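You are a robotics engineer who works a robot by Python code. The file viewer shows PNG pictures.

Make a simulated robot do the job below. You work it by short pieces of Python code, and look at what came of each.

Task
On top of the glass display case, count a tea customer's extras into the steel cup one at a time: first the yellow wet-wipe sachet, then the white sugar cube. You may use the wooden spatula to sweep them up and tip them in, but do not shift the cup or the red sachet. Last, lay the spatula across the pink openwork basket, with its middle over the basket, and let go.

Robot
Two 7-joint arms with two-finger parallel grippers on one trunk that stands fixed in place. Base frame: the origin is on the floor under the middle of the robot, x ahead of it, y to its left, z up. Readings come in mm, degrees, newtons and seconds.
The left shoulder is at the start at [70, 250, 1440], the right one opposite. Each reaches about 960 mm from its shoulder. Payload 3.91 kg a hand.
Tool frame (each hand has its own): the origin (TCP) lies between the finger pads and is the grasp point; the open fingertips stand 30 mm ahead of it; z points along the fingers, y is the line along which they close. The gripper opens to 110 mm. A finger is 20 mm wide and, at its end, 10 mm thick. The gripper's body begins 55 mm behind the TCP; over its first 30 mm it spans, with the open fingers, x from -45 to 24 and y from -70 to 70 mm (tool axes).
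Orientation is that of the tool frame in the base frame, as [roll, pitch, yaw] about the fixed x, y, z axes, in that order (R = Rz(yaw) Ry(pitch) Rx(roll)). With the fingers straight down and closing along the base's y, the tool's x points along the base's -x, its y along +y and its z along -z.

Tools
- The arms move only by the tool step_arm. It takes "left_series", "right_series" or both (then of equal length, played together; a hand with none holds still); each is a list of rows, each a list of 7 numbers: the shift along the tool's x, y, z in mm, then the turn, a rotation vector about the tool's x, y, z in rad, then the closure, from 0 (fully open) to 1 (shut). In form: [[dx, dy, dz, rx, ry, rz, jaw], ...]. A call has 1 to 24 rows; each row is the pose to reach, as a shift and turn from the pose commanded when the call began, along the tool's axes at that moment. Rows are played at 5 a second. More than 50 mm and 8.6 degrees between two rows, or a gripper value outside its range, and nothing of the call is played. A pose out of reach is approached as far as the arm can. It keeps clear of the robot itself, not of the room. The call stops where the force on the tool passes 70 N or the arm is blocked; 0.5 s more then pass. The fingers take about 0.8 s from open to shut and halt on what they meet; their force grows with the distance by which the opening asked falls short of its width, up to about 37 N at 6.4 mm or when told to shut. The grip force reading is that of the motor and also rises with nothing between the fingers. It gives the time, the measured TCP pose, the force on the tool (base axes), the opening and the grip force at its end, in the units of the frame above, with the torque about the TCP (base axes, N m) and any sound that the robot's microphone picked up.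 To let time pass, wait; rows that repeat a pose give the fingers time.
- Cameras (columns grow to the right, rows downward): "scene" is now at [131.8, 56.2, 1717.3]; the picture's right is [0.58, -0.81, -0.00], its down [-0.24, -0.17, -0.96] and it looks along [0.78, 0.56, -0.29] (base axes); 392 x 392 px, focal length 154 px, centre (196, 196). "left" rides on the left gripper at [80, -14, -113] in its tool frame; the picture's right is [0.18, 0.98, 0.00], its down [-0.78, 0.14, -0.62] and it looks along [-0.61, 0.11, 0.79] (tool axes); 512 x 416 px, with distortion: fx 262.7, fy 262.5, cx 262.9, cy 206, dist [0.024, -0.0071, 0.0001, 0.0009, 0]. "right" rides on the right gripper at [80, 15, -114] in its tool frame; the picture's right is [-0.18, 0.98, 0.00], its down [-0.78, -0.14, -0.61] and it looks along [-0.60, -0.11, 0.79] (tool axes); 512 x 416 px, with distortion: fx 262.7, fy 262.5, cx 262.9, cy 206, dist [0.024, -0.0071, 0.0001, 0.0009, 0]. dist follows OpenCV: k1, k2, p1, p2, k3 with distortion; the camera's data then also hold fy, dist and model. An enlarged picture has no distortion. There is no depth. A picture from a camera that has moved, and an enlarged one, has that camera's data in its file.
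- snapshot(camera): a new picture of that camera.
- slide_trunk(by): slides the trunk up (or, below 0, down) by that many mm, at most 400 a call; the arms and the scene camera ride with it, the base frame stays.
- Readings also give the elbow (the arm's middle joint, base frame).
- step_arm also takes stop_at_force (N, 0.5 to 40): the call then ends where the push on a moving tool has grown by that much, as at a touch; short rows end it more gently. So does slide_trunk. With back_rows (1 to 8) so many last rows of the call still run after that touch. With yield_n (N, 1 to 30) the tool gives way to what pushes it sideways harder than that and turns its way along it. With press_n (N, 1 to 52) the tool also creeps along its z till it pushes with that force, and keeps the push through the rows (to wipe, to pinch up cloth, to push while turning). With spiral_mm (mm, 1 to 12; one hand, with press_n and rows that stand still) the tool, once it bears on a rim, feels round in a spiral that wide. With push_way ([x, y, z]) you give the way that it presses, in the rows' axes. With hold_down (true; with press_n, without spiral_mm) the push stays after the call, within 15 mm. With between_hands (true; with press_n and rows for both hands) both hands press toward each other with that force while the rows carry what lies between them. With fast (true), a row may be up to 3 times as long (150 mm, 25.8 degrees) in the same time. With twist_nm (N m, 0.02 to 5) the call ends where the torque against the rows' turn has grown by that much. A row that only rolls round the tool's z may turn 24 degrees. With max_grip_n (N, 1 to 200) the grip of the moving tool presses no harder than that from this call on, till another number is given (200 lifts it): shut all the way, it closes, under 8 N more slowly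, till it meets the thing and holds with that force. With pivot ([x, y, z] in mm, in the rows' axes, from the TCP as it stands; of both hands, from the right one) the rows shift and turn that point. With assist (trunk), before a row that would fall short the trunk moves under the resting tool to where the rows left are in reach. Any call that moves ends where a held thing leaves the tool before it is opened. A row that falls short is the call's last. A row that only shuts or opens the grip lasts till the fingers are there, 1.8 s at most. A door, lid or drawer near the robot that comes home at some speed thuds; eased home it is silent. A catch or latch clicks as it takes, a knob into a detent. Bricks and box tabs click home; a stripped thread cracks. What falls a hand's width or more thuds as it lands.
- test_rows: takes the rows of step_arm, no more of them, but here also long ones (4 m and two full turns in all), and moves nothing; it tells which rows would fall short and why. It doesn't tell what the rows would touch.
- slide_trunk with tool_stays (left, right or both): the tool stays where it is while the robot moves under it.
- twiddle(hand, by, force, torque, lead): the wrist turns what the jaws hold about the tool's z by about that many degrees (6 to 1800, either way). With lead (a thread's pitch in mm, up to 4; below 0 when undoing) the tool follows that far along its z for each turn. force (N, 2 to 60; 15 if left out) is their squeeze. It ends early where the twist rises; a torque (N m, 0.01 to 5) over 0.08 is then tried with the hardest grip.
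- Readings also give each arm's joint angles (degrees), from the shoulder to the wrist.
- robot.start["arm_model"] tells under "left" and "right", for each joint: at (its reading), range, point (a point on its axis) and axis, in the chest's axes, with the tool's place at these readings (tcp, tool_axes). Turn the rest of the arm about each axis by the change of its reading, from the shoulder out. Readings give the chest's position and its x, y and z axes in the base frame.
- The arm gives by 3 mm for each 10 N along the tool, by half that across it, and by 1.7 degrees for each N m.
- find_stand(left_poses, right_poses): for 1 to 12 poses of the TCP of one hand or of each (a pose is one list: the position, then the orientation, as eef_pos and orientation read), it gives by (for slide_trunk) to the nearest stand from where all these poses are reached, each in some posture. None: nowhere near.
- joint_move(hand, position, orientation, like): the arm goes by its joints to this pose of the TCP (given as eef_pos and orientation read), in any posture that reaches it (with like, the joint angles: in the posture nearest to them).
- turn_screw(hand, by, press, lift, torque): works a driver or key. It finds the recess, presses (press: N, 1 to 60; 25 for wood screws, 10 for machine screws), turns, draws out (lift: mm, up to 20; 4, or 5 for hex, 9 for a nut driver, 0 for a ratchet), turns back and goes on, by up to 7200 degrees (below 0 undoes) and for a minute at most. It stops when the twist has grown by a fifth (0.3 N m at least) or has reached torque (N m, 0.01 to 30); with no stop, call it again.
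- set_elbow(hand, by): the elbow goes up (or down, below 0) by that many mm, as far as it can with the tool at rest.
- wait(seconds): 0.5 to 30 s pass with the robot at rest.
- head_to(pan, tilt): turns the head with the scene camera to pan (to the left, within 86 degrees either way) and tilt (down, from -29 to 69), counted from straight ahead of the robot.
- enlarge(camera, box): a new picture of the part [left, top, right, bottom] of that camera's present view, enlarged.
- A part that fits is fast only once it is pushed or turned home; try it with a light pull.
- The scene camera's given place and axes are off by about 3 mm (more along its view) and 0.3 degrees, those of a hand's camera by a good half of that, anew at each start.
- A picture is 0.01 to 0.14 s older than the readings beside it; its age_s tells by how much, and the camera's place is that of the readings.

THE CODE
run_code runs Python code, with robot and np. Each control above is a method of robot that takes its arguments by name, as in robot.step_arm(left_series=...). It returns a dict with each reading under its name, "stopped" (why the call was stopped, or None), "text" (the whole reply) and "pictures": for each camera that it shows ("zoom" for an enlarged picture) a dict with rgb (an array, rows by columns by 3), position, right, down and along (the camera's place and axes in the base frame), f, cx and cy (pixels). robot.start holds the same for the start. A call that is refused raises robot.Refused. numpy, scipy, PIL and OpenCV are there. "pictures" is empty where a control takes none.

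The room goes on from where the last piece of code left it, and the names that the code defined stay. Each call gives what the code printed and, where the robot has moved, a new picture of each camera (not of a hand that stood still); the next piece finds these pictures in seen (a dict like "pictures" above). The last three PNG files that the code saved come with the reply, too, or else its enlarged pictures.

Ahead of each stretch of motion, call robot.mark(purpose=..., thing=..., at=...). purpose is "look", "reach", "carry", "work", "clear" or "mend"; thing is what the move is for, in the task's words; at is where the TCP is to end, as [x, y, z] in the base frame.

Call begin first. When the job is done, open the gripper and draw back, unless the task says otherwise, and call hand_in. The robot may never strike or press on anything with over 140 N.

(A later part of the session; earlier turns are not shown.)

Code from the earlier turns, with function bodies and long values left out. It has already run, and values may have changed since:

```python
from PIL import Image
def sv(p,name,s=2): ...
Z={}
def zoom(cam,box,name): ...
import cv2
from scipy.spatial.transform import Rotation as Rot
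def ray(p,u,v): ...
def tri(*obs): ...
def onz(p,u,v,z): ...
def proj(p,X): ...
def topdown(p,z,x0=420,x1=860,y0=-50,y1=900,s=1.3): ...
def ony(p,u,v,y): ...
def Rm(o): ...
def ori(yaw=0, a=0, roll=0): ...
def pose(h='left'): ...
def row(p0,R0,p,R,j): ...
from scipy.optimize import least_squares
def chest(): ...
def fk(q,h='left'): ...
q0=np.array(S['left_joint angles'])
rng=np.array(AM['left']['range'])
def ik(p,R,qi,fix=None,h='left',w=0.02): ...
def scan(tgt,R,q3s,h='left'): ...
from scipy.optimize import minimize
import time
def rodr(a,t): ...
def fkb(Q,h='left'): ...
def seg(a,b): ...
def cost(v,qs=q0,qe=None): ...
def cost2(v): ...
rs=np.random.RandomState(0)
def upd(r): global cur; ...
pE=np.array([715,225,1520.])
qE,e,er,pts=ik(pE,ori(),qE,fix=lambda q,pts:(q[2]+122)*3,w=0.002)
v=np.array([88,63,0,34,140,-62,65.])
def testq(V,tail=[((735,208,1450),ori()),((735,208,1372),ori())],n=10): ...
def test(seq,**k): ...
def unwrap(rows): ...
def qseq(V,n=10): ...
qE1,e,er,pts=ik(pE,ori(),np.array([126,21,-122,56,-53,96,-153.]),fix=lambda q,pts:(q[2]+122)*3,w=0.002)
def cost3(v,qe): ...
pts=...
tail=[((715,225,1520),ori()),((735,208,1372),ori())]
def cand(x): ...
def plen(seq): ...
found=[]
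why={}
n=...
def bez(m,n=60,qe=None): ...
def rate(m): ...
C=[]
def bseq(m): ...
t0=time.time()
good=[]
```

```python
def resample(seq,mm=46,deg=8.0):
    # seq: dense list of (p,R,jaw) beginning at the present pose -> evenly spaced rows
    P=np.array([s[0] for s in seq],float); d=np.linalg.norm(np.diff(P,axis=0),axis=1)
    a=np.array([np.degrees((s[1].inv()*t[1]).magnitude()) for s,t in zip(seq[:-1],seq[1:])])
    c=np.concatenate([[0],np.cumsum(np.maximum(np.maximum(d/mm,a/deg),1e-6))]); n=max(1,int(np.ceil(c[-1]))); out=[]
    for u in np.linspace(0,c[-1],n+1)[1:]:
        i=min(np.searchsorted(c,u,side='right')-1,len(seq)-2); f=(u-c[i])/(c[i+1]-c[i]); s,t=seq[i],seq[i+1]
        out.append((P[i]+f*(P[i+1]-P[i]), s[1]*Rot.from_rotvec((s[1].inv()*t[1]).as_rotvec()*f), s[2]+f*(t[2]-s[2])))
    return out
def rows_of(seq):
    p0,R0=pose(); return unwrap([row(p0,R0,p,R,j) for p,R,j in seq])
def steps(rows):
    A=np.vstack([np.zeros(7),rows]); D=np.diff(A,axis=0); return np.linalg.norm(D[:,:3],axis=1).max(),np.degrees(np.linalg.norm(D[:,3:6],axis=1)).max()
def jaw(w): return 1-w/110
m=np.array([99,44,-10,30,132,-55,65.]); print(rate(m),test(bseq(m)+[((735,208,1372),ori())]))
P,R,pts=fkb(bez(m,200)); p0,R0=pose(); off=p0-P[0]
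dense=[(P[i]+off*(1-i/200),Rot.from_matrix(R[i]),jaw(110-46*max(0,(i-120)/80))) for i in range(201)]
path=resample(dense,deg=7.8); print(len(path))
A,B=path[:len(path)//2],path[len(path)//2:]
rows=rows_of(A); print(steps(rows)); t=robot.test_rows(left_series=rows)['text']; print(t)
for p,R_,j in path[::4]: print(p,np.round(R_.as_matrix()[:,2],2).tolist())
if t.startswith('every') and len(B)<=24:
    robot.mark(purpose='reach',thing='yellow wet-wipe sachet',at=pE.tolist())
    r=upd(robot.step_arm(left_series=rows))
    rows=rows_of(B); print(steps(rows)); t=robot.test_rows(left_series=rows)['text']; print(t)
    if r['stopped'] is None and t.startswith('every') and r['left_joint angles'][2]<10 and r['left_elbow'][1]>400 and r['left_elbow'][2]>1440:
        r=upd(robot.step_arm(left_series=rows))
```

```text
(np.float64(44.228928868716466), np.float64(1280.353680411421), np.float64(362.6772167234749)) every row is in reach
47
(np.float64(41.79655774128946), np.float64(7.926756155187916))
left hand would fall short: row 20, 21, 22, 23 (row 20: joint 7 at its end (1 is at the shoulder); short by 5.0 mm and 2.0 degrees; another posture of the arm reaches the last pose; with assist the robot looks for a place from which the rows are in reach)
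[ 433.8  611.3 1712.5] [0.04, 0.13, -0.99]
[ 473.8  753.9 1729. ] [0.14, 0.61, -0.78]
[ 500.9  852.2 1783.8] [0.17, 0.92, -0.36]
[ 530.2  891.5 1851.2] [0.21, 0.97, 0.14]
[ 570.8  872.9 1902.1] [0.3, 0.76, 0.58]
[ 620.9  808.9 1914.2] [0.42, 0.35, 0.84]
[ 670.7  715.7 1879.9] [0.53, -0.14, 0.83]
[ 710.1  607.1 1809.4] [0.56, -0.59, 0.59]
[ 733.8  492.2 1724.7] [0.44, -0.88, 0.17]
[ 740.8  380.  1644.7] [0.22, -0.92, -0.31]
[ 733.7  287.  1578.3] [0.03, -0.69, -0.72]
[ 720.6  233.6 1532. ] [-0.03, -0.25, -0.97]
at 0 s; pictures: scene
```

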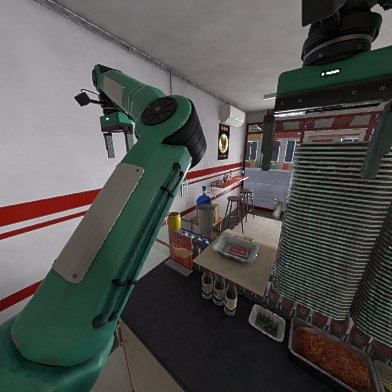

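```python
def mkpath(m):
    P,R,pts=fkb(bez(m,100)); p0,R0=pose(); off=p0-P[0]
    dense=[(P[i]+off*(1-i/100),Rot.from_matrix(R[i]),jaw(110-46*max(0,(i-60)/40))) for i in range(101)]
    return resample(dense,deg=7.9)
def tst(path):
    t=robot.test_rows(left_series=rows_of(path[:24]))['text']
    return t
t0=time.time(); good2=[]
for m_ in [v]+good:
    if time.time()-t0>50: break
    path=mkpath(m_); t=tst(path); print(m_,len(path),t[:100])
    if t.startswith('every'): good2.append(m_)
```

```text
[ 88.  63.   0.  34. 140. -62.  65.] 48 every row is in reach
[ 94.6  40.   -4.1  22.1 129.2 -71.5  60. ] 46 left hand would fall short: row 20, 21, 22, 23, 24 (row 20: joint 7 at its end (1 is at the shoulder
[ 98.8  39.6 -19.3  20.9 148.1 -55.   95. ] 47 every row is in reach
[102.7  44.9 -20.4  21.8 138.9 -47.2  52.9] 47 every row is in reach
[ 93.7  45.5 -13.7  23.  145.1 -23.9  42.7] 47 every row is in reach
[ 99.1  35.  -14.4  30.  131.3 -71.6  95.4] 47 left hand would fall short: row 20, 21, 22, 23, 24 (row 20: joint 7 at its end (1 is at the shoulder
[100.2  36.1   6.6  20.5 125.8 -27.1  96.8] 47 left hand would fall short: row 17, 18, 19, 20, 21, 22, 23, 24 (row 17: joint 7 at its end (1 is at 
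[101.3  39.5  11.7  28.3 131.7 -54.1  79.9] 46 left hand would fall short: row 18, 19, 20, 21, 22, 23, 24 (row 18: joint 7 at its end (1 is at the 
[102.7  42.7 -31.5  23.1 140.8 -61.7  42.1] 47 left hand would fall short: row 23, 24 (row 23: joint 7 at its end (1 is at the shoulder); short by 
[102.1  48.   17.2  25.7  91.8 -71.6  77.4] 47 left hand would fall short: row 19, 20, 21, 22, 23, 24 (row 19: joint 7 at its end (1 is at the shou
[109.1  42.  -23.   28.2 143.1 -31.4  69.6] 47 every row is in reach
[100.8  57.1  -4.3  21.1 129.2 -74.2  64.1] 47 left hand would fall short: row 19, 20, 21, 22, 23, 24 (row 19: joint 7 at its end (1 is at the shou
[112.9  48.3 -10.7  20.2 139.5 -58.1  81.2] 47 every row is in reach
[ 99.1  45.4 -14.3  34.6 131.9 -38.4  50.1] 47 left hand would fall short: row 23, 24 (row 23: joint 7 at its end (1 is at the shoulder); short by 
[ 98.4  44.1 -12.9  38.  132.3 -51.9  75.4] 47 left hand would fall short: row 21, 22, 23, 24 (row 21: joint 7 at its end (1 is at the shoulder); s
[101.7  46.5 -27.8  32.  143.2 -49.7  44.8] 47 every row is in reach
[112.7  40.1  -4.4  25.9  93.3 -72.8  67.2] 47 left hand would fall short: row 22, 23, 24 (row 22: joint 7 at its end (1 is at the shoulder); short
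[104.7  43.6 -19.8  35.2 131.6 -50.5  59.1] 47 left hand would fall short: row 22, 23, 24 (row 22: joint 7 at its end (1 is at the shoulder); short
[ 95.   42.2  24.8  36.8 113.2 -71.5  85.8] 47 left hand would fall short: row 18, 19, 20, 21, 22, 23, 24 (row 18: joint 7 at its end (1 is at the 
[102.1  36.4 -24.3  21.1 146.  -47.3 121.3] 49 every row is in reach
[100.6  51.2  11.6  25.4 140.3 -74.   63.5] 47 left hand would fall short: row 18, 19, 20, 21, 22, 23, 24 (row 18: joint 7 at its end (1 is at the 
[ 98.4  57.3  -5.4  22.7 132.8 -57.6  78.5] 47 left hand would fall short: row 18, 19, 20, 21, 22, 23, 24 (row 18: joint 7 at its end (1 is at the 
[102.6  42.9  12.7  31.2 123.3 -58.1  96.2] 47 left hand would fall short: row 18, 19, 20, 21, 22, 23, 24 (row 18: joint 7 at its end (1 is at the 
[104.6  47.   11.7  20.9 116.5 -28.4  72.6] 47 left hand would fall short: row 19, 20, 21, 22, 23, 24 (row 19: joint 7 at its end (1 is at the shou
[112.   42.5  -6.   26.  147.  -29.9  54.4] 47 every row is in reach
[ 89.5  46.5   6.5  29.3 139.9 -22.3  65.8] 47 every row is in reach
[110.2  41.7   5.8  20.1 141.5 -21.1  55.7] 47 every row is in reach
[ 94.   35.8  -2.9  22.3  98.8 -67.  111.4] 49 left hand would fall short: row 20, 21, 22, 23, 24 (row 20: joint 7 at its end (1 is at the shoulder
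[102.8  41.3  17.1  37.9 118.6 -63.8  87.7] 47 left hand would fall short: row 18, 19, 20, 21, 22, 23, 24 (row 18: joint 7 at its end (1 is at the 
[104.9  44.1  -3.9  35.6 122.8 -35.2  73.5] 47 left hand would fall short: row 21, 22, 23, 24 (row 21: joint 7 at its end (1 is at the shoulder); s
[ 96.1  46.    8.9  35.4 145.5 -57.1  50.3] 47 every row is in reach
[ 96.8  37.5   1.1  33.1 115.  -74.8 121.8] 49 left hand would fall short: row 18, 19, 20, 21, 22, 23, 24 (row 18: joint 7 at its end (1 is at the 
[112.1  39.3 -36.1  27.7 126.6 -23.2  72.7] 48 left hand would fall short: row 24 (row 24: joint 7 at its end (1 is at the shoulder); short by 11.0
[101.7  48.5  11.1  21.2 103.5 -68.7 112.3] 49 left hand would fall short: row 18, 19, 20, 21, 22, 23 (row 18: joint 7 at its end (1 is at the shou
[100.   43.1 -21.6  30.9 146.6 -22.9 111.5] 49 every row is in reach
[ 94.1  52.  -17.1  43.1 149.4 -38.7  62.1] 47 every row is in reach
[104.   44.3  -7.8  22.7 137.8 -38.2 118.7] 49 every row is in reach
[107.2  41.5  12.5  21.1 136.7 -22.3  48.2] 47 every row is in reach
[ 86.   49.4  -6.   36.4 138.4 -20.1  75.7] 48 every row is in reach
[103.7  50.6 -33.8  25.4 148.4 -72.2  98.3] 48 every row is in reach
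[114.4  44.4 -16.3  28.5 122.6 -24.3  73.1] 47 left hand would fall short: row 22, 23, 24 (row 22: joint 7 at its end (1 is at the shoulder); short
[114.   49.1 -24.7  28.9 142.2 -69.6  89.5] 48 every row is in reach
[ 97.6  62.    1.8  21.9 136.7 -62.2  53.6] 47 left hand would fall short: row 19, 20, 21, 22, 23, 24 (row 19: joint 7 at its end (1 is at the shou
[110.3  45.5 -14.4  26.9 137.8 -40.8  20.4] 48 every row is in reach
[109.3  52.7 -20.6  34.  141.2 -51.   70. ] 47 every row is in reach
[101.6  55.1 -18.8  27.7 130.6 -38.5  82.8] 48 left hand would fall short: row 20, 21, 22, 23, 24 (row 20: joint 7 at its end (1 is at the shoulder
[114.9  50.6 -31.8  26.2 139.9 -31.2  29.3] 48 every row is in reach
[ 88.   55.4   9.6  31.5  99.2 -73.3  81.7] 48 left hand would fall short: row 20, 21, 22, 23, 24 (row 20: joint 7 at its end (1 is at the shoulder
[114.6  52.5  -7.1  29.6 140.5 -69.   60.3] 47 left hand would fall short: row 19, 20, 21, 22, 23, 24 (row 19: joint 7 at its end (1 is at the shou
[111.6  49.5   8.6  25.9 131.8 -48.   66.7] 47 left hand would fall short: row 18, 19, 20, 21, 22, 23, 24 (row 18: joint 7 at its end (1 is at the 
[114.2  37.9   9.8  30.7 112.1 -62.9 106.8] 48 left hand would fall short: row 18, 19, 20, 21, 22, 23, 24 (row 18: joint 7 at its end (1 is at the 
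[104.5  46.2 -38.   38.5 141.9 -60.9  73.5] 48 every row is in reach
[105.   49.7 -19.9  43.7 140.1 -60.9  55.2] 47 left hand would fall short: row 23, 24 (row 23: joint 7 at its end (1 is at the shoulder); short by 
[ 99.7  35.   14.1  24.8 103.6 -26.5 126.7] 49 left hand would fall short: row 18, 19, 20 (row 18: joint 7 at its end (1 is at the shoulder); short
at 0 s; pictures: scene
```

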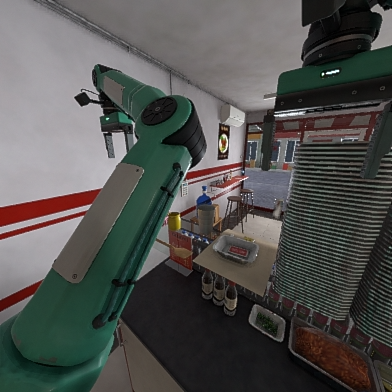

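```python
def full(m_):
    path=mkpath(m_); n=len(path); end=[((735,208,1372),ori(),0.4)]
    out=[]
    for idx in [list(range(24)), [3,7,10]+list(range(12,26))+[28,31,35,39,43,n-1], list(range(1,n-4,2))[:22]+[n-1], [4,9,13,16,19]+list(range(21,34))+[36,39,42,44,n-1]]:
        seq=[path[i] for i in idx]+(end if idx[-1]==n-1 else [])
        t=robot.test_rows(left_series=rows_of(seq))['text']; out.append('ok' if t.startswith('every') else t.split('(',1)[1][:32])
    return out
t0=time.time()
for m_ in [np.array([96,46,-15,28,146,-28,65.]),np.array([93.7,45.5,-13.7,23,145.1,-23.9,42.7]),np.array([100,43,-22,28,148,-28,80.]),np.array([109.1,42,-23,28.2,143.1,-31.4,69.6]),np.array([88,50,-15,32,148,-30,70.]),np.array([98.8,39.6,-19.3,20.9,148.1,-55,95]),v]:
    print(m_,rate(m_),full(m_),round(time.time()-t0))
```

```text
[ 96.  46. -15.  28. 146. -28.  65.] (np.float64(44.353758921468014), np.float64(1272.6020417853822), np.float64(363.6453636692012)) ['ok', 'ok', 'ok', 'ok'] 1
[ 93.7  45.5 -13.7  23.  145.1 -23.9  42.7] (np.float64(44.596646813018445), np.float64(1247.9370601077314), np.float64(365.69250386675117)) ['ok', 'ok', 'ok', 'ok'] 1
[100.  43. -22.  28. 148. -28.  80.] (np.float64(44.593460757859965), np.float64(1261.4206158231482), np.float64(365.66637821445164)) ['ok', 'ok', 'ok', 'ok'] 2
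[109.1  42.  -23.   28.2 143.1 -31.4  69.6] (np.float64(44.50762364581777), np.float64(1328.2370448690056), np.float64(364.9625138957057)) ['ok', 'ok', 'ok', 'ok'] 2
[ 88.  50. -15.  32. 148. -30.  70.] None ['ok', 'ok', 'ok', 'ok'] 3
[ 98.8  39.6 -19.3  20.9 148.1 -55.   95. ] (np.float64(44.619966036277376), np.float64(1181.974734869999), np.float64(365.8837214974744)) ['ok', 'ok', 'ok', 'ok'] 4
[ 88.  63.   0.  34. 140. -62.  65.] (np.float64(45.734619392581635), np.float64(1499.206770913483), np.float64(368.4589568182266)) ['ok', 'ok', 'ok', 'ok'] 4
at 0 s; pictures: scene
```

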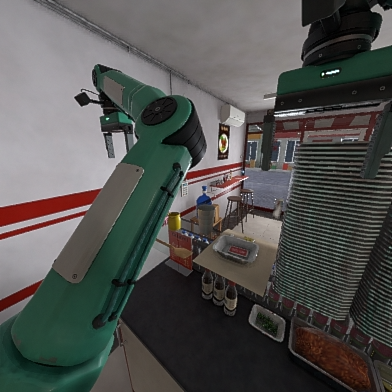

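```python
m=np.array([99,45,-19,28,146,-28,70.]); f=full(m); print(f)
path=mkpath(m); A,B=path[:24],path[24:]
if all(x=='ok' for x in f):
    robot.mark(purpose='reach',thing='yellow wet-wipe sachet',at=pE.tolist())
    r=upd(robot.step_arm(left_series=rows_of(A)))
    rows=rows_of(B); print(steps(rows)); t=robot.test_rows(left_series=rows)['text']; print(t)
    if r['stopped'] is None and t.startswith('every') and r['left_joint angles'][5]<0 and r['left_elbow'][1]>350 and r['left_elbow'][2]>1450:
        r=upd(robot.step_arm(left_series=rows))
```

```text
['ok', 'ok', 'ok', 'ok']
stopped: None | t 5.3 pos [735.1, 733.3, 1827.9] ori [-5.7, -42.4, -170.5] F [0.1, 0.4, -0.1] open 110.3 gf 0.0 q [107.1, 27.4, 61.5, 28.5, 54.2, -50.9, 75.5] elb [399.7, 450.8, 1548.6] chest [7.2, 1.6, 1440.9]
["left joints allow a turn about the tool's z of: [250.0, -100.0]"]
(np.float64(37.117360809622625), np.float64(7.802290653410027))
every row is in reach
stopped: None | t 11.4 pos [711.2, 221.6, 1522.0] ori [-179.8, 0.3, 179.8] F [-0.4, 1.0, -0.2] open 64.6 gf 0.1 q [106.3, 24.7, -74.7, 58.2, 91.2, -116.0, 35.5] elb [427.5, 400.8, 1547.9] chest [5.5, 0.9, 1439.1]
["left joints allow a turn about the tool's z of: [200.0, -130.0]"]
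at 11 s; pictures: scene, left
```

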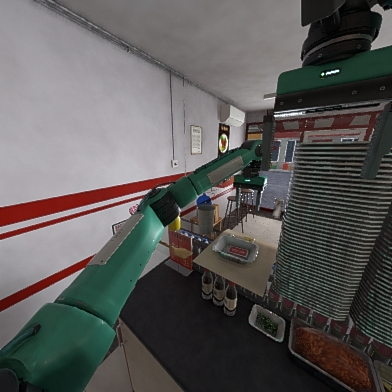

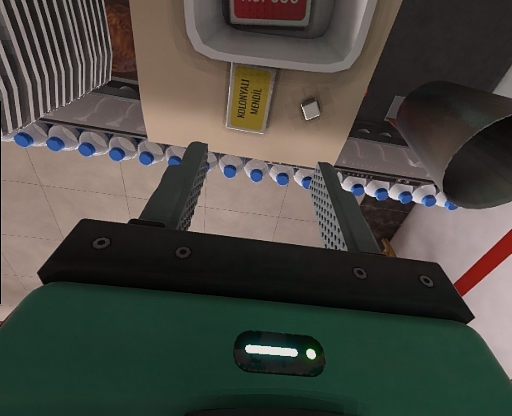

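```python
PL1=seen['left']
zoom('left',[210,45,330,145],'l4'); sv(Z['l4'],'l4.png',2.2)
zoom('left',[285,88,335,130],'l5'); sv(Z['l5'],'l5.png',2)
zoom('left',[380,70,512,220],'l6'); sv(Z['l6'],'l6.png',2)
```

```text
l4 {'position': array([ 634.2,  208.8, 1635. ]), 'right': array([-0.2,  1. , -0. ]), 'down': array([0.8, 0.1, 0.6]), 'along': array([ 0.6,  0.1, -0.8]), 'f': 1104.2, 'cx': 226.5, 'cy': 671.7, 'age_s': 0.09, 'rgb': (416, 512, 3)}
l5 {'position': array([ 634.2,  208.8, 1635. ]), 'right': array([-0.2,  1. , -0. ]), 'down': array([0.8, 0.1, 0.6]), 'along': array([ 0.6,  0.1, -0.8]), 'f': 2617.1, 'cx': -210.9, 'cy': 1170.5, 'age_s': 0.09, 'rgb': (416, 512, 3)}
l6 {'position': array([ 634.2,  208.8, 1635. ]), 'right': array([-0.2,  1. , -0. ]), 'down': array([0.8, 0.1, 0.6]), 'along': array([ 0.6,  0.1, -0.8]), 'f': 735.1, 'cx': -212.7, 'cy': 376.9, 'age_s': 0.09, 'rgb': (416, 512, 3)}
at 11 s; pictures: l4.png, l5.png, l6.png
```

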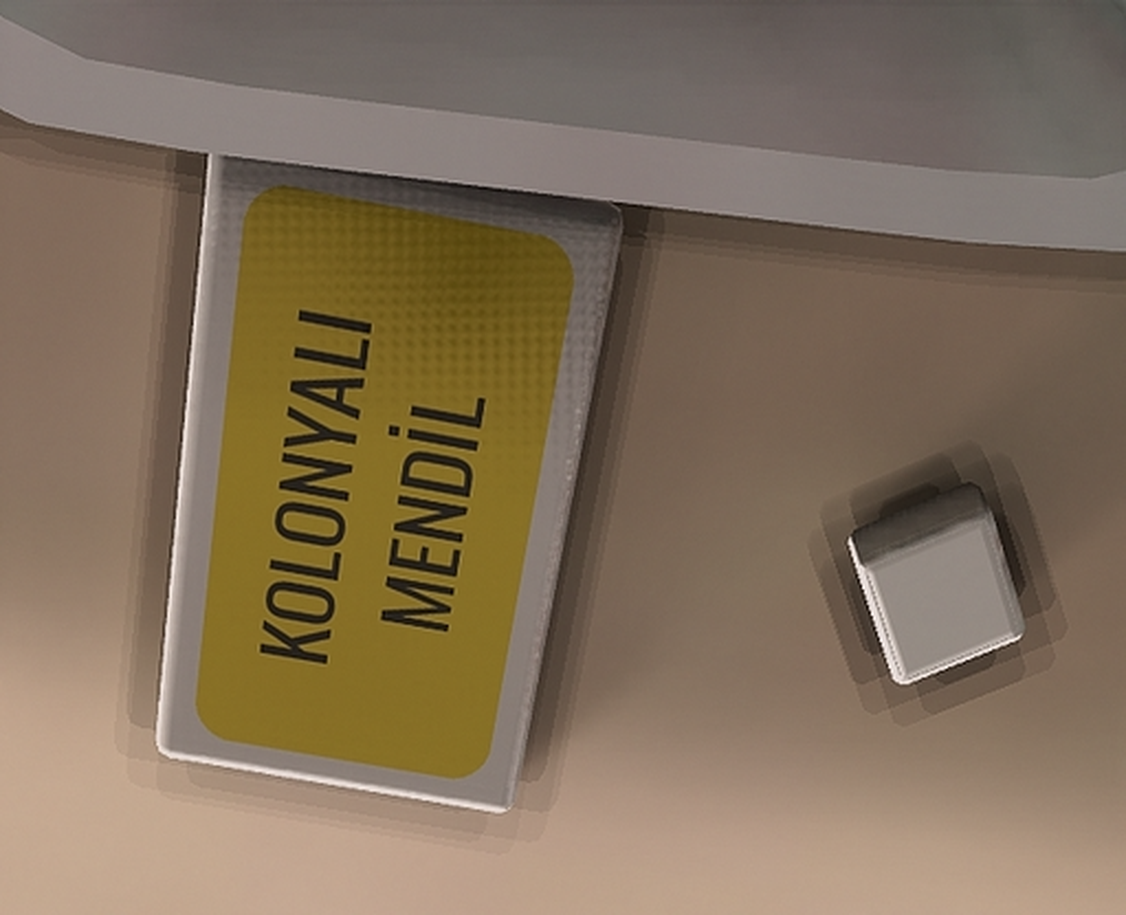

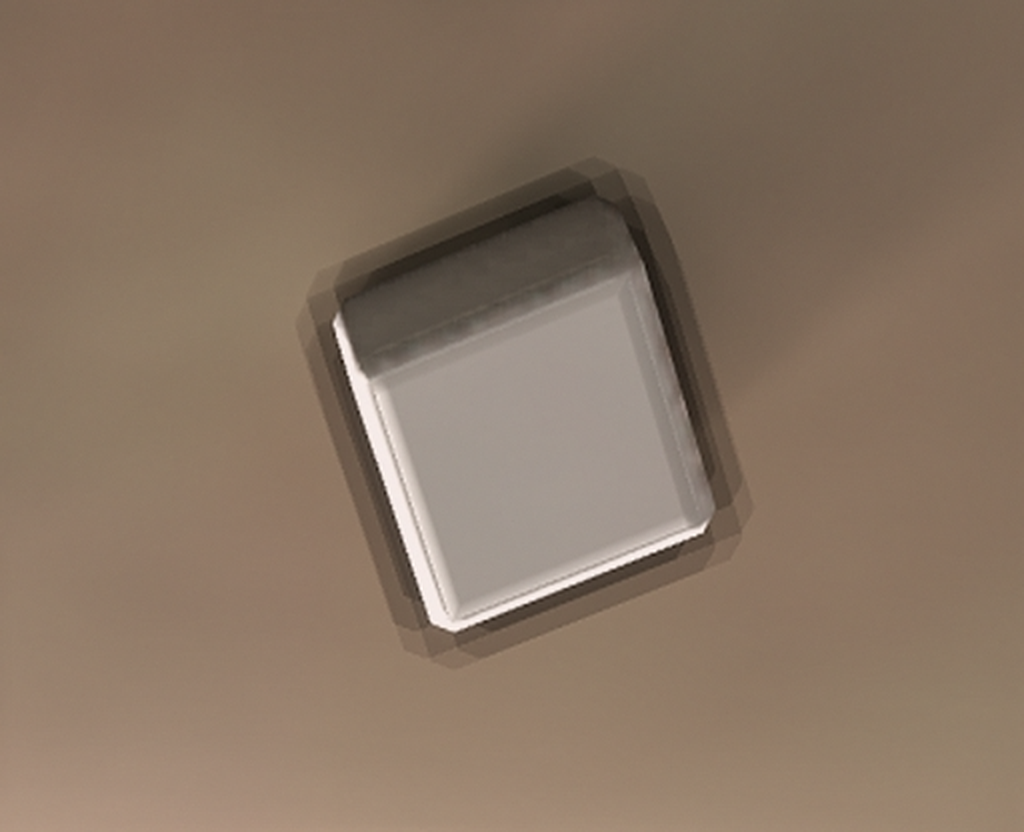

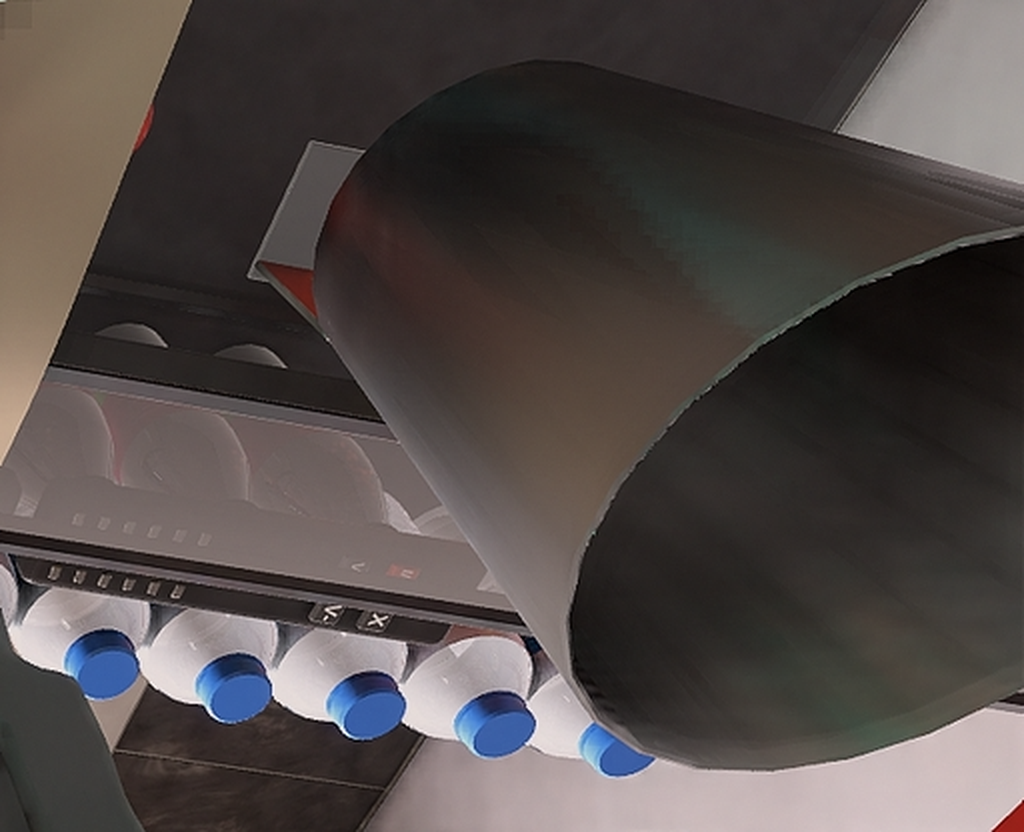

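```python
k=2.2
print('far right',tri((Z['l4'],160/k,752/k),(Z['l1'],158,298),(Z['r1'],208,338),(Z['s3'],893/2.5,528/2.5)), tri((Z['l4'],160/k,752/k),(Z['l1'],158,298)))
print('far left',tri((Z['l4'],511/k,810/k),(Z['l1'],204,305),(Z['r1'],255,332),(Z['s3'],620/2.5,446/2.5)),tri((Z['l4'],511/k,810/k),(Z['l1'],204,305)))
for z in (1346,1348):
    print(z,[onz(Z['l4'],u/k,v/k,z) for u,v in [(157,755),(512,813),(625,205),(207,153)]])
print('cube corners')
for (u,v),(a,b) in zip([(445,632),(715,525),(640,258),(362,372)],[(318,392),(226,392),(243,438),(335,440)]):
    print(tri((Z['l5'],u/2,v/2),(Z['s3'],a/2.5,b/2.5)),onz(Z['l5'],u/2,v/2,1353))
print('cube bottom',[onz(Z['l5'],u/2,v/2,1341.5) for u,v in [(330,312),(608,192)]])
print('tray edge',[onz(Z['l4'],u/k,v/k,1373) for u,v in [(25,122),(207,153),(625,203),(960,242),(1120,250)]])
print('tray edge wide',[onz(PL1,u,v,1373) for u,v in [(333,72),(345,68),(355,58),(366,35),(195,50)]])
# cup rim fit
rim=[(Z['l6'],[(1020,229),(960,240),(860,285),(760,345),(680,410),(610,495),(578,570),(571,650),(600,720),(680,764),(780,770),(900,735),(1015,673)],2),
     (Z['r2'],[(552,615),(590,545),(660,492),(740,457),(810,445),(880,452),(920,478),(934,520),(915,590),(850,655),(760,698),(690,714)],2),
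     (Z['s4'],[(620,165),(650,138),(738,124),(820,138),(857,168),(825,197),(738,209),(660,198)],2.5)]
def fr(x): return [np.hypot(*(onz(p,u/s,v/s,x[2])[:2]-x[:2]))-x[3] for p,L,s in rim for u,v in L]
s=least_squares(fr,[697,400,1462,41]); print('cup',s.x,np.array(s.fun))
print('cup bottom',[onz(Z['l6'],u/2,v/2,1343) for u,v in [(315,290),(325,215),(390,130),(470,78),(540,60)]])
```

```text
far right (array([ 753.4,  186.8, 1344.2]), array([1.7, 0.9, 0.8, 1. ])) (array([ 755. ,  185.5, 1342.4]), array([1., 1.]))
far left (array([ 751.7,  229.6, 1346.3]), array([2.2, 1.8, 0.5, 1.8])) (array([ 751.9,  229.1, 1347.8]), array([1.6, 1.6]))
1346 [array([ 754.8,  185.9, 1346. ]), array([ 754.5,  230.2, 1346. ]), array([ 685.2,  230. , 1346. ]), array([ 688.1,  185.4, 1346. ])]
1348 [array([ 754. ,  186.1, 1348. ]), array([ 753.7,  230. , 1348. ]), array([ 684.9,  229.9, 1348. ]), array([ 687.7,  185.5, 1348. ])]
cube corners
(array([ 728.5,  273.2, 1351. ]), array([1., 1.])) [ 728.1  271.8 1353. ]
(array([ 720.5,  286. , 1350.5]), array([0.8, 0.8])) [ 719.9  284.5 1353. ]
(array([ 707.4,  277.5, 1351.4]), array([0.8, 0.8])) [ 707.2  276.4 1353. ]
(array([ 715.6,  264.9, 1351.4]), array([1., 1.])) [ 715.4  263.6 1353. ]
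cube bottom [array([ 715.9,  263.3, 1341.5]), array([ 707.1,  276.4, 1341.5])]
tray edge [array([ 683.5,  170.2, 1373. ]), array([ 683.1,  187.6, 1373. ]), array([ 680.3,  228. , 1373. ]), array([ 677.9,  261. , 1373. ]), array([ 675.9,  276.6, 1373. ])]
tray edge wide [array([ 675.3,  278.6, 1373. ]), array([ 670.4,  288. , 1373. ]), array([ 661.5,  293.6, 1373. ]), array([ 644.2,  296. , 1373. ]), array([ 679.5,  155.9, 1373. ])]
cup [ 699.7  401.2 1460.3   41.6] [-1.1 -0.4 -0.8 -0.4  0.2  0.7  0.4  0.5  1.1  1.   0.7 -1.8 -4.4 -0.7  1.5  1.4  1.2  0.4 -0.  -0.4 -0.7  1.2  2.1  0.5 -0.6  1.1  0.3  0.9 -0.4
 -1.  -1.9 -1.3  0.7]
cup bottom [array([ 717. ,  373.6, 1343. ]), array([ 702.7,  368.4, 1343. ]), array([ 685.8,  372.8, 1343. ]), array([ 674.8,  382.6, 1343. ]), array([ 669.7,  393.6, 1343. ])]
at 11 s; pictures: none, as the robot has not moved
```

```python
from scipy.interpolate import PchipInterpolator
def curve(way,mm=40,deg=7.5,ease=True):
    # smooth path from the present pose through waypoints (p,R,jaw)
    p0,R0=pose(); W=[(p0,R0,JAW[0])]+[(np.array(p,float),R,j) for p,R,j in way]
    X=np.array([row(p0,R0,p,R,j) for p,R,j in W]); X[:,:3]=[w[0] for w in W]
    d=np.maximum(np.linalg.norm(np.diff(X[:,:3],axis=0),axis=1)/mm,np.degrees(np.linalg.norm(np.diff(X[:,3:6],axis=0),axis=1))/deg)
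    c=np.concatenate([[0],np.cumsum(np.maximum(d,1e-3))]); f=PchipInterpolator(c,X)
    D=f(np.linspace(0,c[-1],200))
    return resample([(x[:3],R0*Rot.from_rotvec(x[3:6]),float(np.clip(x[6],0,1))) for x in D],mm,deg)
JAW=[jaw(64)]
def go(seq,**k):
    r=upd(robot.step_arm(left_series=rows_of(seq),**k)); JAW[0]=seq[-1][2]; return r
seq=curve([((729,209,1440),ori(),jaw(64)),((730,208,1392),ori(),jaw(62)),((730,208,1381),ori(),jaw(62))],mm=28)
print(robot.test_rows(left_series=rows_of(seq))['text'])
robot.mark(purpose='reach',thing='yellow wet-wipe sachet',at=[730,208,1372])
r=go(seq)
PL2=robot.snapshot(camera='left')['pictures']['left']
zoom('left',[170,20,370,190],'l7'); sv(Z['l7'],'l7.png',2)
```

```text
every row is in reach
stopped: None | t 13.9 pos [729.7, 207.8, 1380.6] ori [-179.9, -0.1, -180.0] F [0.3, 0.7, 0.3] open 62.0 gf 0.0 q [100.1, 27.7, -87.1, 65.6, 95.0, -100.5, 38.7] elb [426.9, 415.3, 1507.7] chest [5.5, 1.9, 1440.2]
["left joints allow a turn about the tool's z of: [210.0, -130.0]"]
l7 {'position': array([ 650.4,  193.7, 1494.7]), 'right': array([-0.2,  1. , -0. ]), 'down': array([0.8, 0.1, 0.6]), 'along': array([ 0.6,  0.1, -0.8]), 'f': 649.3, 'cx': 238.8, 'cy': 455.3, 'age_s': 0.1, 'rgb': (416, 512, 3)}
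at 14 s; pictures: scene, left, l7.png
```

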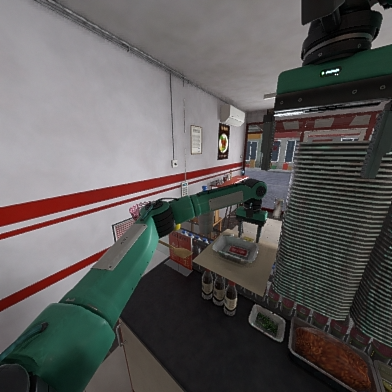

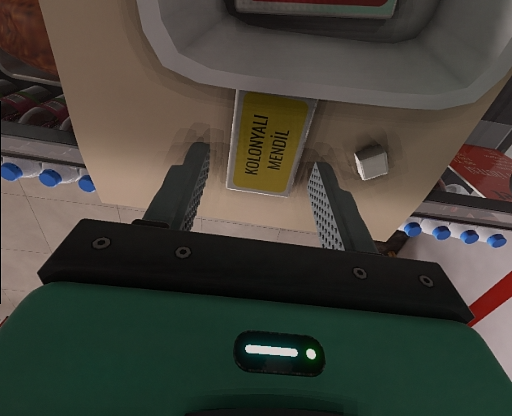

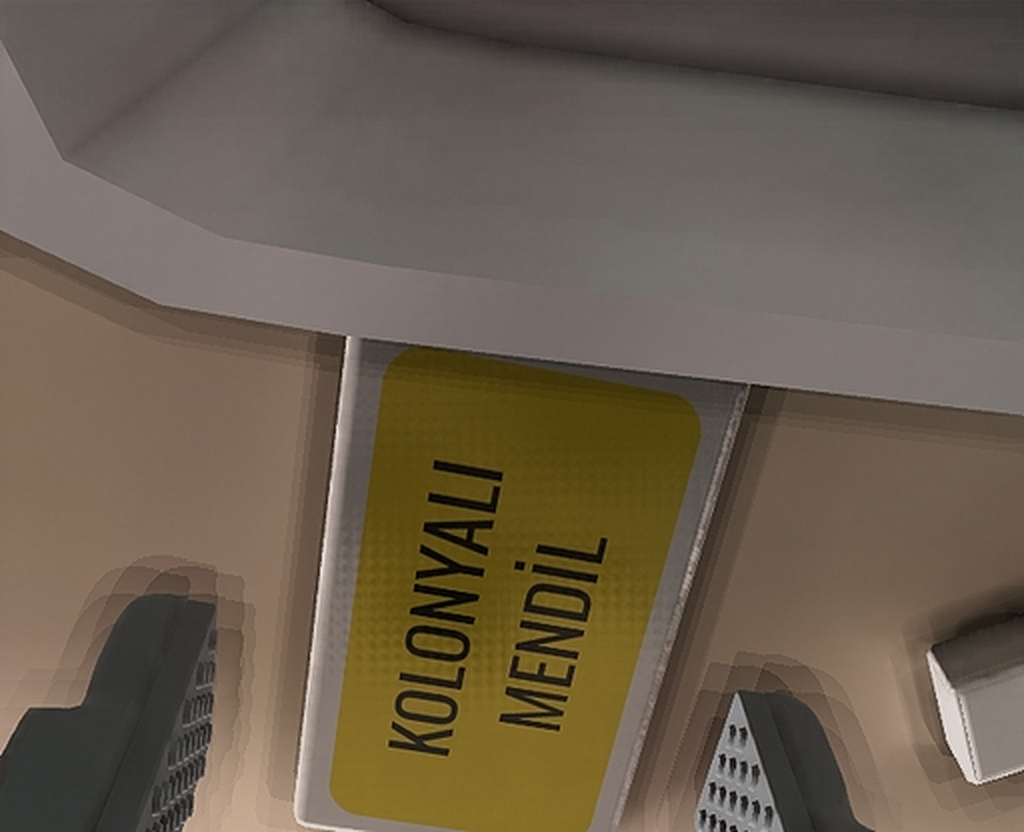

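```python
print('tips',onz(Z['l7'],215/2,603/2,1350.6),onz(Z['l7'],735/2,692/2,1350.6))
print('edges',onz(Z['l7'],312/2,620/2,1346),onz(Z['l7'],668/2,680/2,1346),onz(Z['l7'],297/2,822/2,1346))
print('corner tri',tri((Z['l7'],297/2,822/2),(Z['l4'],157/2.2,755/2.2)))
print('cube tri',tri((Z['l7'],975/2,784/2),(Z['l5'],445/2,632/2)))
j=jaw(62)
robot.mark(purpose='reach',thing='yellow wet-wipe sachet',at=[730,208,1372])
r=upd(robot.step_arm(left_series=[[0,0,z,0,0,0,j] for z in (3,5.5,7,8.5,10,11.5,13)],stop_at_force=2.5))
```

```text
tips [ 720.6  174.9 1350.6] [ 720.8  239.1 1350.6]
edges [ 722.9  186.2 1346. ] [ 722.9  231.6 1346. ] [ 753.2  187.3 1346. ]
corner tri (array([ 756.7,  186.3, 1341.2]), array([0.8, 0.8]))
cube tri (array([ 727.2,  272.1, 1353.4]), array([0.8, 0.8]))
stopped: stopped in row 7 (left hand): the force on the tool changed by as much as was asked; the commanded pose now lies on the row's line, as far along as the tool got | t 15.9 pos [731.6, 207.9, 1370.6] ori [-179.9, -0.1, -180.0] F [-0.3, 0.8, 1.3] open 62.0 gf 0.0 q [99.3, 27.6, -87.1, 65.5, 94.5, -99.9, 38.5] elb [430.1, 418.7, 1496.8] chest [5.5, 2.0, 1440.1]
["left joints allow a turn about the tool's z of: [210.0, -130.0]", "stopped in row 7 (left hand): the force on the tool changed by as much as was asked; the commanded pose now lies on the row's line, as far along as the tool got"]
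at 16 s; pictures: scene, left
```

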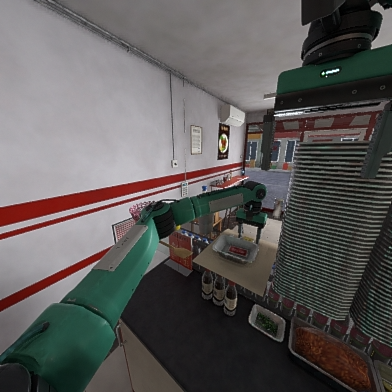

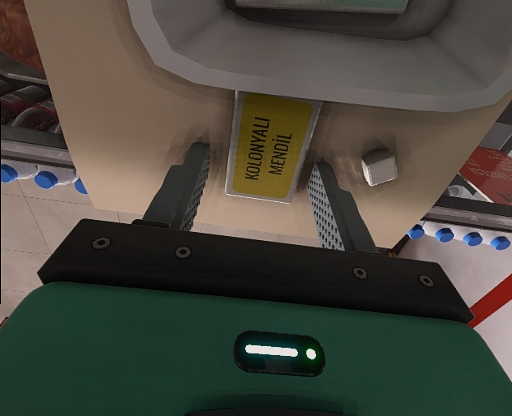

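```python
r=upd(robot.step_arm(left_series=[[0,1.5,-1.0,0,0,0,jaw(60)],[0,1.5,-1.0,0,0,0,1.0]],max_grip_n=12)); JAW[0]=1.0
zoom('left',[170,60,370,230],'l8'); sv(Z['l8'],'l8.png',2)
```

```text
stopped: None | t 17.6 pos [731.8, 208.8, 1372.3] ori [-179.8, -0.1, -180.0] F [-0.2, 0.0, 0.9] open 44.6 gf 9.6 q [99.3, 27.8, -87.0, 65.6, 94.5, -100.0, 38.5] elb [426.4, 417.7, 1499.5] chest [5.5, 2.0, 1440.2]
["left joints allow a turn about the tool's z of: [210.0, -130.0]"]
l8 {'position': array([ 652.2,  194.6, 1486.5]), 'right': array([-0.2,  1. ,  0. ]), 'down': array([0.8, 0.1, 0.6]), 'along': array([ 0.6,  0.1, -0.8]), 'f': 645.8, 'cx': 238.8, 'cy': 356.8, 'age_s': 0.095, 'rgb': (416, 512, 3)}
at 18 s; pictures: scene, left, l8.png
```

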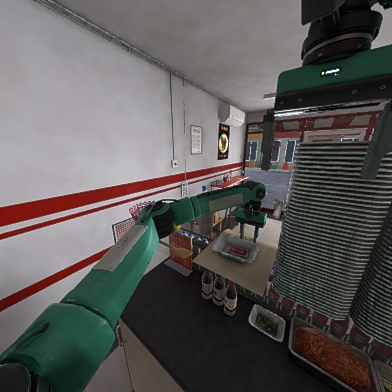

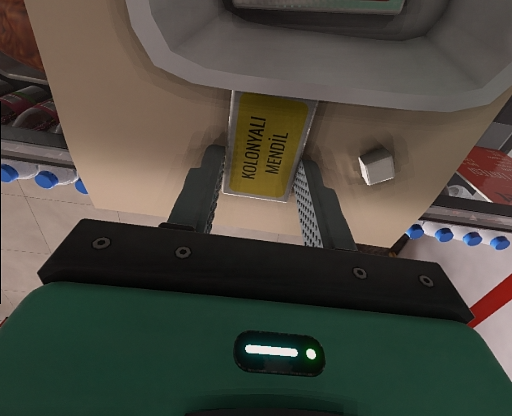

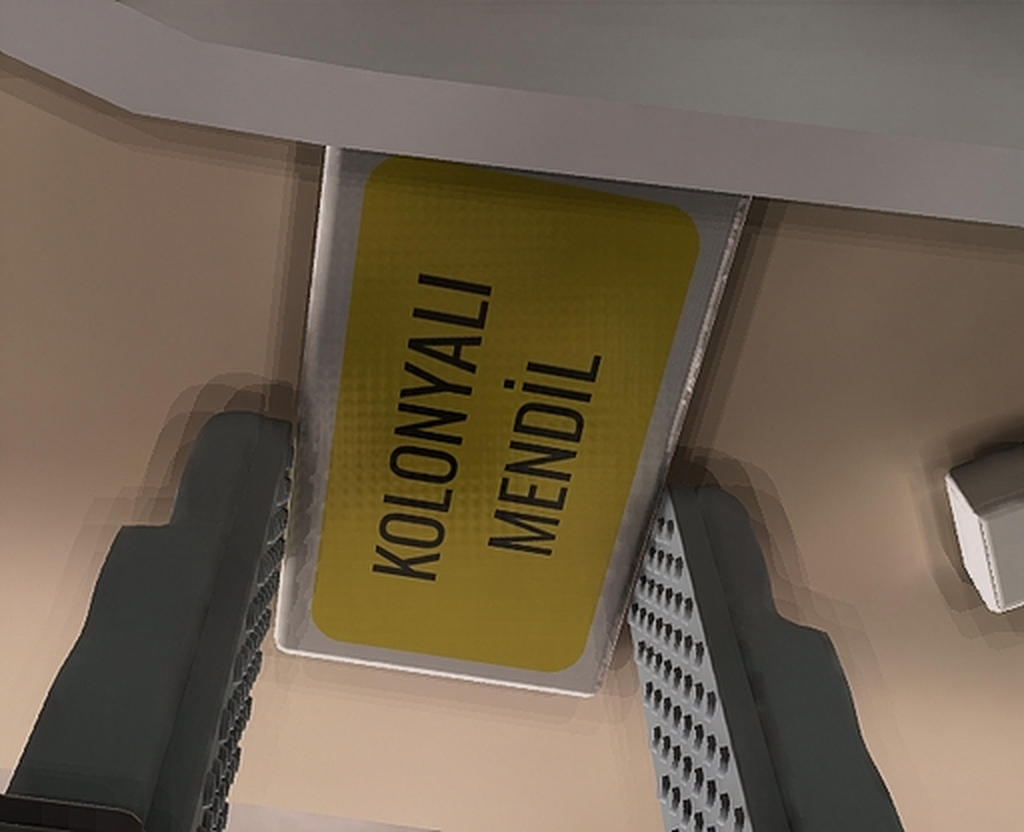

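```python
CUP=np.array([699.5,401.0]); Rr=ori(12,76)
c=Rr.apply([12,0,29]); pR=np.array([*(CUP-c[:2]),1485]); print(pR,'low end',pR+Rr.apply([47,0,29]),'top end',pR+Rr.apply([-23,0,29]),'cam',pR+Rr.apply([80,-14,-113]))
way=[((738,209,1392),ori(),1),((742,213,1445),ori(0,8),1),((728,255,1525),ori(4,35),1),((695,340,1548),ori(9,63),1),(pR+[0,0,50],Rr,1)]
seq=curve(way,mm=30,deg=6); print(len(seq),steps(rows_of(seq)))
t=robot.test_rows(left_series=rows_of(seq+[(pR,Rr,1)]))['text']; print(t)
if t.startswith('every'):
    robot.mark(purpose='carry',thing='yellow wet-wipe sachet',at=pR.tolist())
    r=go(seq)
    zoom('scene',[175,170,245,240],'s6'); sv(Z['s6'],'s6.png',2)
    zoom('right',[390,120,512,240],'r3'); sv(Z['r3'],'r3.png',2)
```

```text
[ 674.8  395.8 1485. ] low end [ 691.2  399.2 1432.4] top end [ 707.8  402.8 1500.3] cam [ 551.5  355.2 1434.7]
15 (np.float64(28.02229100545218), np.float64(5.611156938124798))
every row is in reach
stopped: None | t 21.2 pos [676.4, 397.5, 1535.5] ori [178.2, 76.2, -169.8] F [-0.2, -0.7, 0.2] open 44.6 gf 10.0 q [104.2, 67.0, -84.8, 113.6, 35.0, -66.2, 66.8] elb [239.0, 607.4, 1484.2] chest [5.2, 1.6, 1441.6]
["left joints allow a turn about the tool's z of: [260.0, -110.0]"]
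s6 {'position': array([ 131.9,   56.8, 1719.8]), 'right': array([ 0.6, -0.8, -0. ]), 'down': array([-0.2, -0.2, -1. ]), 'along': array([ 0.8,  0.6, -0.3]), 'f': 861.0, 'cx': 117.6, 'cy': 145.6, 'age_s': 0.079, 'rgb': (392, 392, 3)}
r3 {'position': array([ 342.8,   65.7, 1825.5]), 'right': array([ 0.2,  1. , -0. ]), 'down': array([ 0.8, -0.1,  0.6]), 'along': array([ 0.6, -0.1, -0.8]), 'f': 916.8, 'cx': -390.8, 'cy': 297.8, 'age_s': 0.081, 'rgb': (416, 512, 3)}
at 21 s; pictures: scene, left, s6.png, r3.png
```

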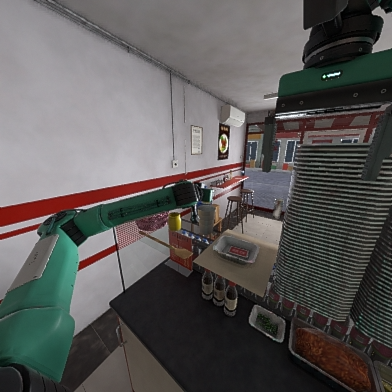

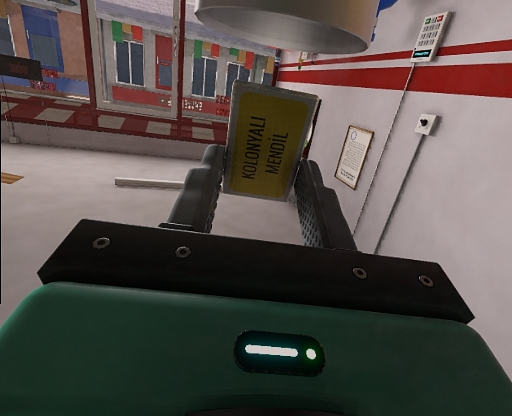

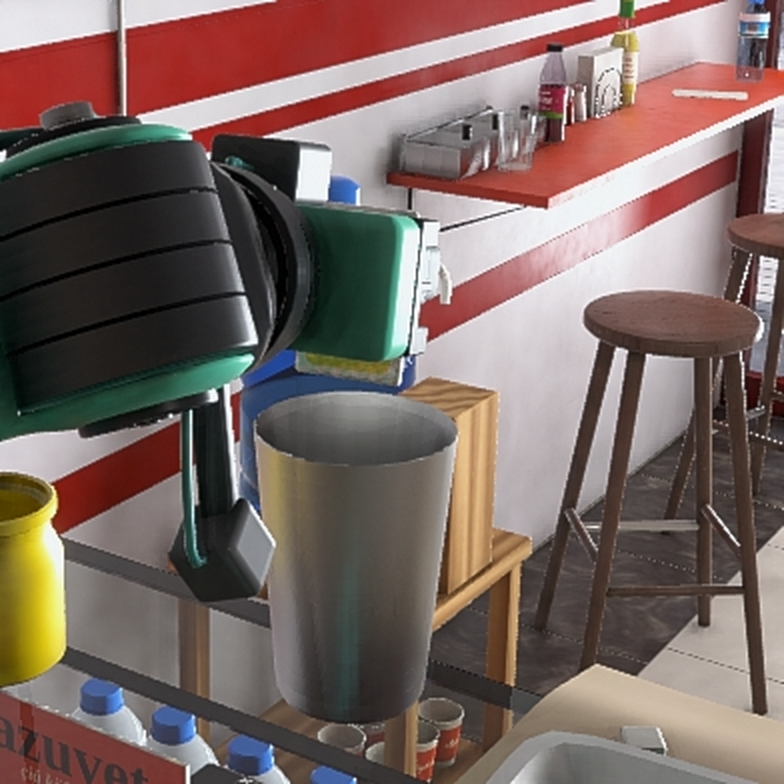

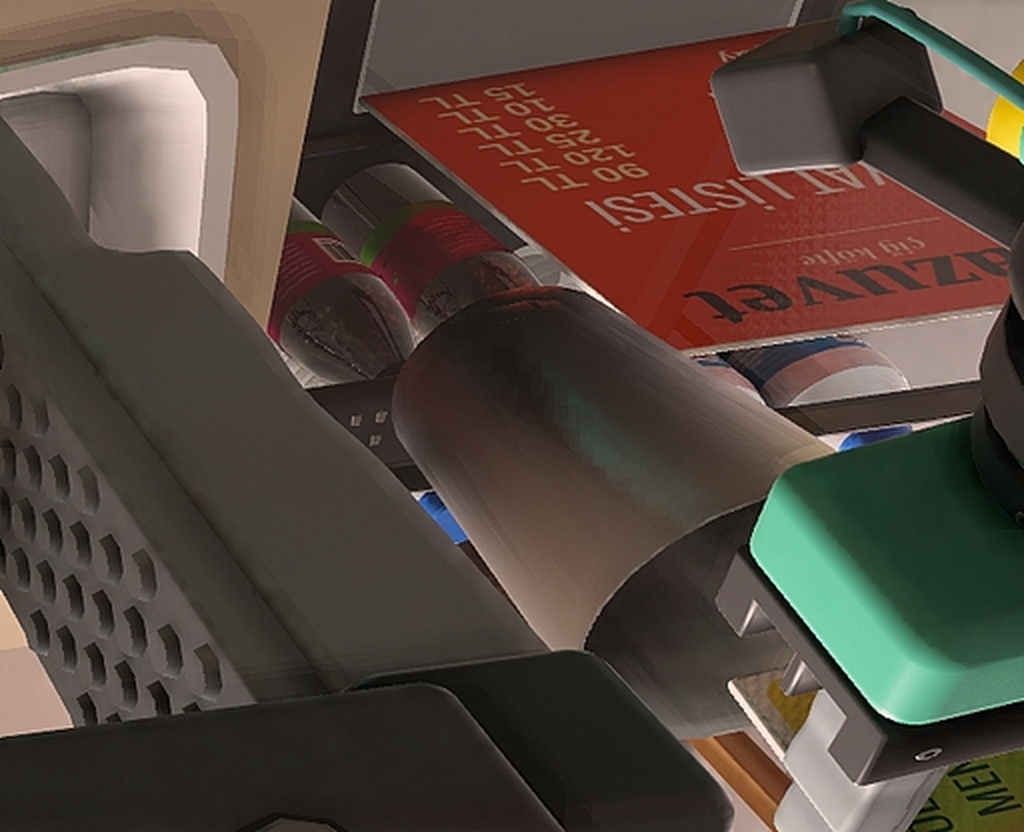

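```python
p=seen['left']; th=np.linspace(0,2*np.pi,60)
uv=np.array([proj(p,[CUP[0]+41.6*np.cos(t),CUP[1]+41.6*np.sin(t),1460.5]) for t in th]); print('rim u',uv[:,0].min(),uv[:,0].max(),'v max',uv[:,1].max())
pc,Rc=pose(); print('sachet low corners',[proj(p,pc+Rc.apply([47,y,26])) for y in (-22.3,22.3)])
im=cv2.resize(p['rgb'][:140,170:400],None,fx=4,fy=4,interpolation=cv2.INTER_CUBIC)
for u,v_ in uv: cv2.circle(im,(int((u-170+.5)*4),int((v_+.5)*4)),2,(0,255,0),-1)
Image.fromarray(im).save('a.png')
```

```text
rim u 196.6136499398511 369.72612779304916 v max 56.469990908182126
sachet low corners [array([235.1,  81. ]), array([322.2,  97.9])]
at 21 s; pictures: a.png
```

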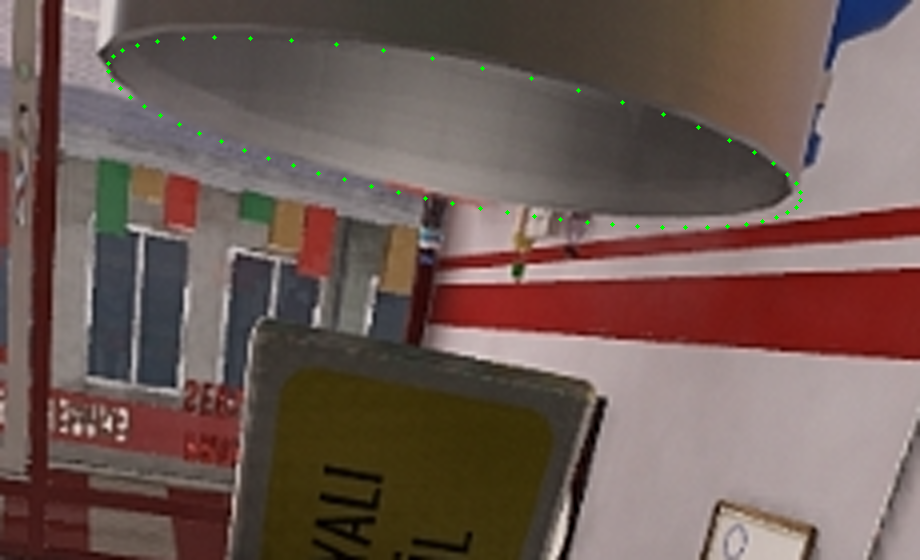

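```python
pc,Rc=pose()
seq=[(pc+(pR-pc)*f,Rr,1.0) for f in (0.25,0.55,0.8,0.95,1.0)]
robot.mark(purpose='carry',thing='yellow wet-wipe sachet',at=pR.tolist())
r=go(seq)
if r['stopped'] is None and np.linalg.norm(r['left_force'])<2.5:
    robot.mark(purpose='clear',thing='yellow wet-wipe sachet',at=pR.tolist())
    r=upd(robot.step_arm(left_series=[[0,0,0,0,0,0,jaw(56)]])); JAW[0]=jaw(56)
```

```text
stopped: None | t 22.6 pos [671.2, 392.6, 1483.8] ori [-179.0, 75.8, -166.9] F [0.6, 0.1, -0.4] open 44.6 gf 9.4 q [101.9, 68.3, -88.8, 116.5, 29.7, -64.8, 73.0] elb [232.1, 616.1, 1472.2] chest [4.8, 2.0, 1437.2]
["left joints allow a turn about the tool's z of: [270.0, -200.0]"]
stopped: None | t 23.2 pos [672.4, 393.4, 1485.0] ori [-178.8, 75.7, -166.7] F [-0.1, 0.0, -0.5] open 56.3 gf 0.1 q [102.0, 68.3, -88.7, 116.5, 29.9, -64.8, 72.9] elb [232.1, 616.1, 1472.2] chest [4.7, 2.0, 1437.2]
["left joints allow a turn about the tool's z of: [270.0, -200.0]"]
at 23 s; pictures: scene, left
```

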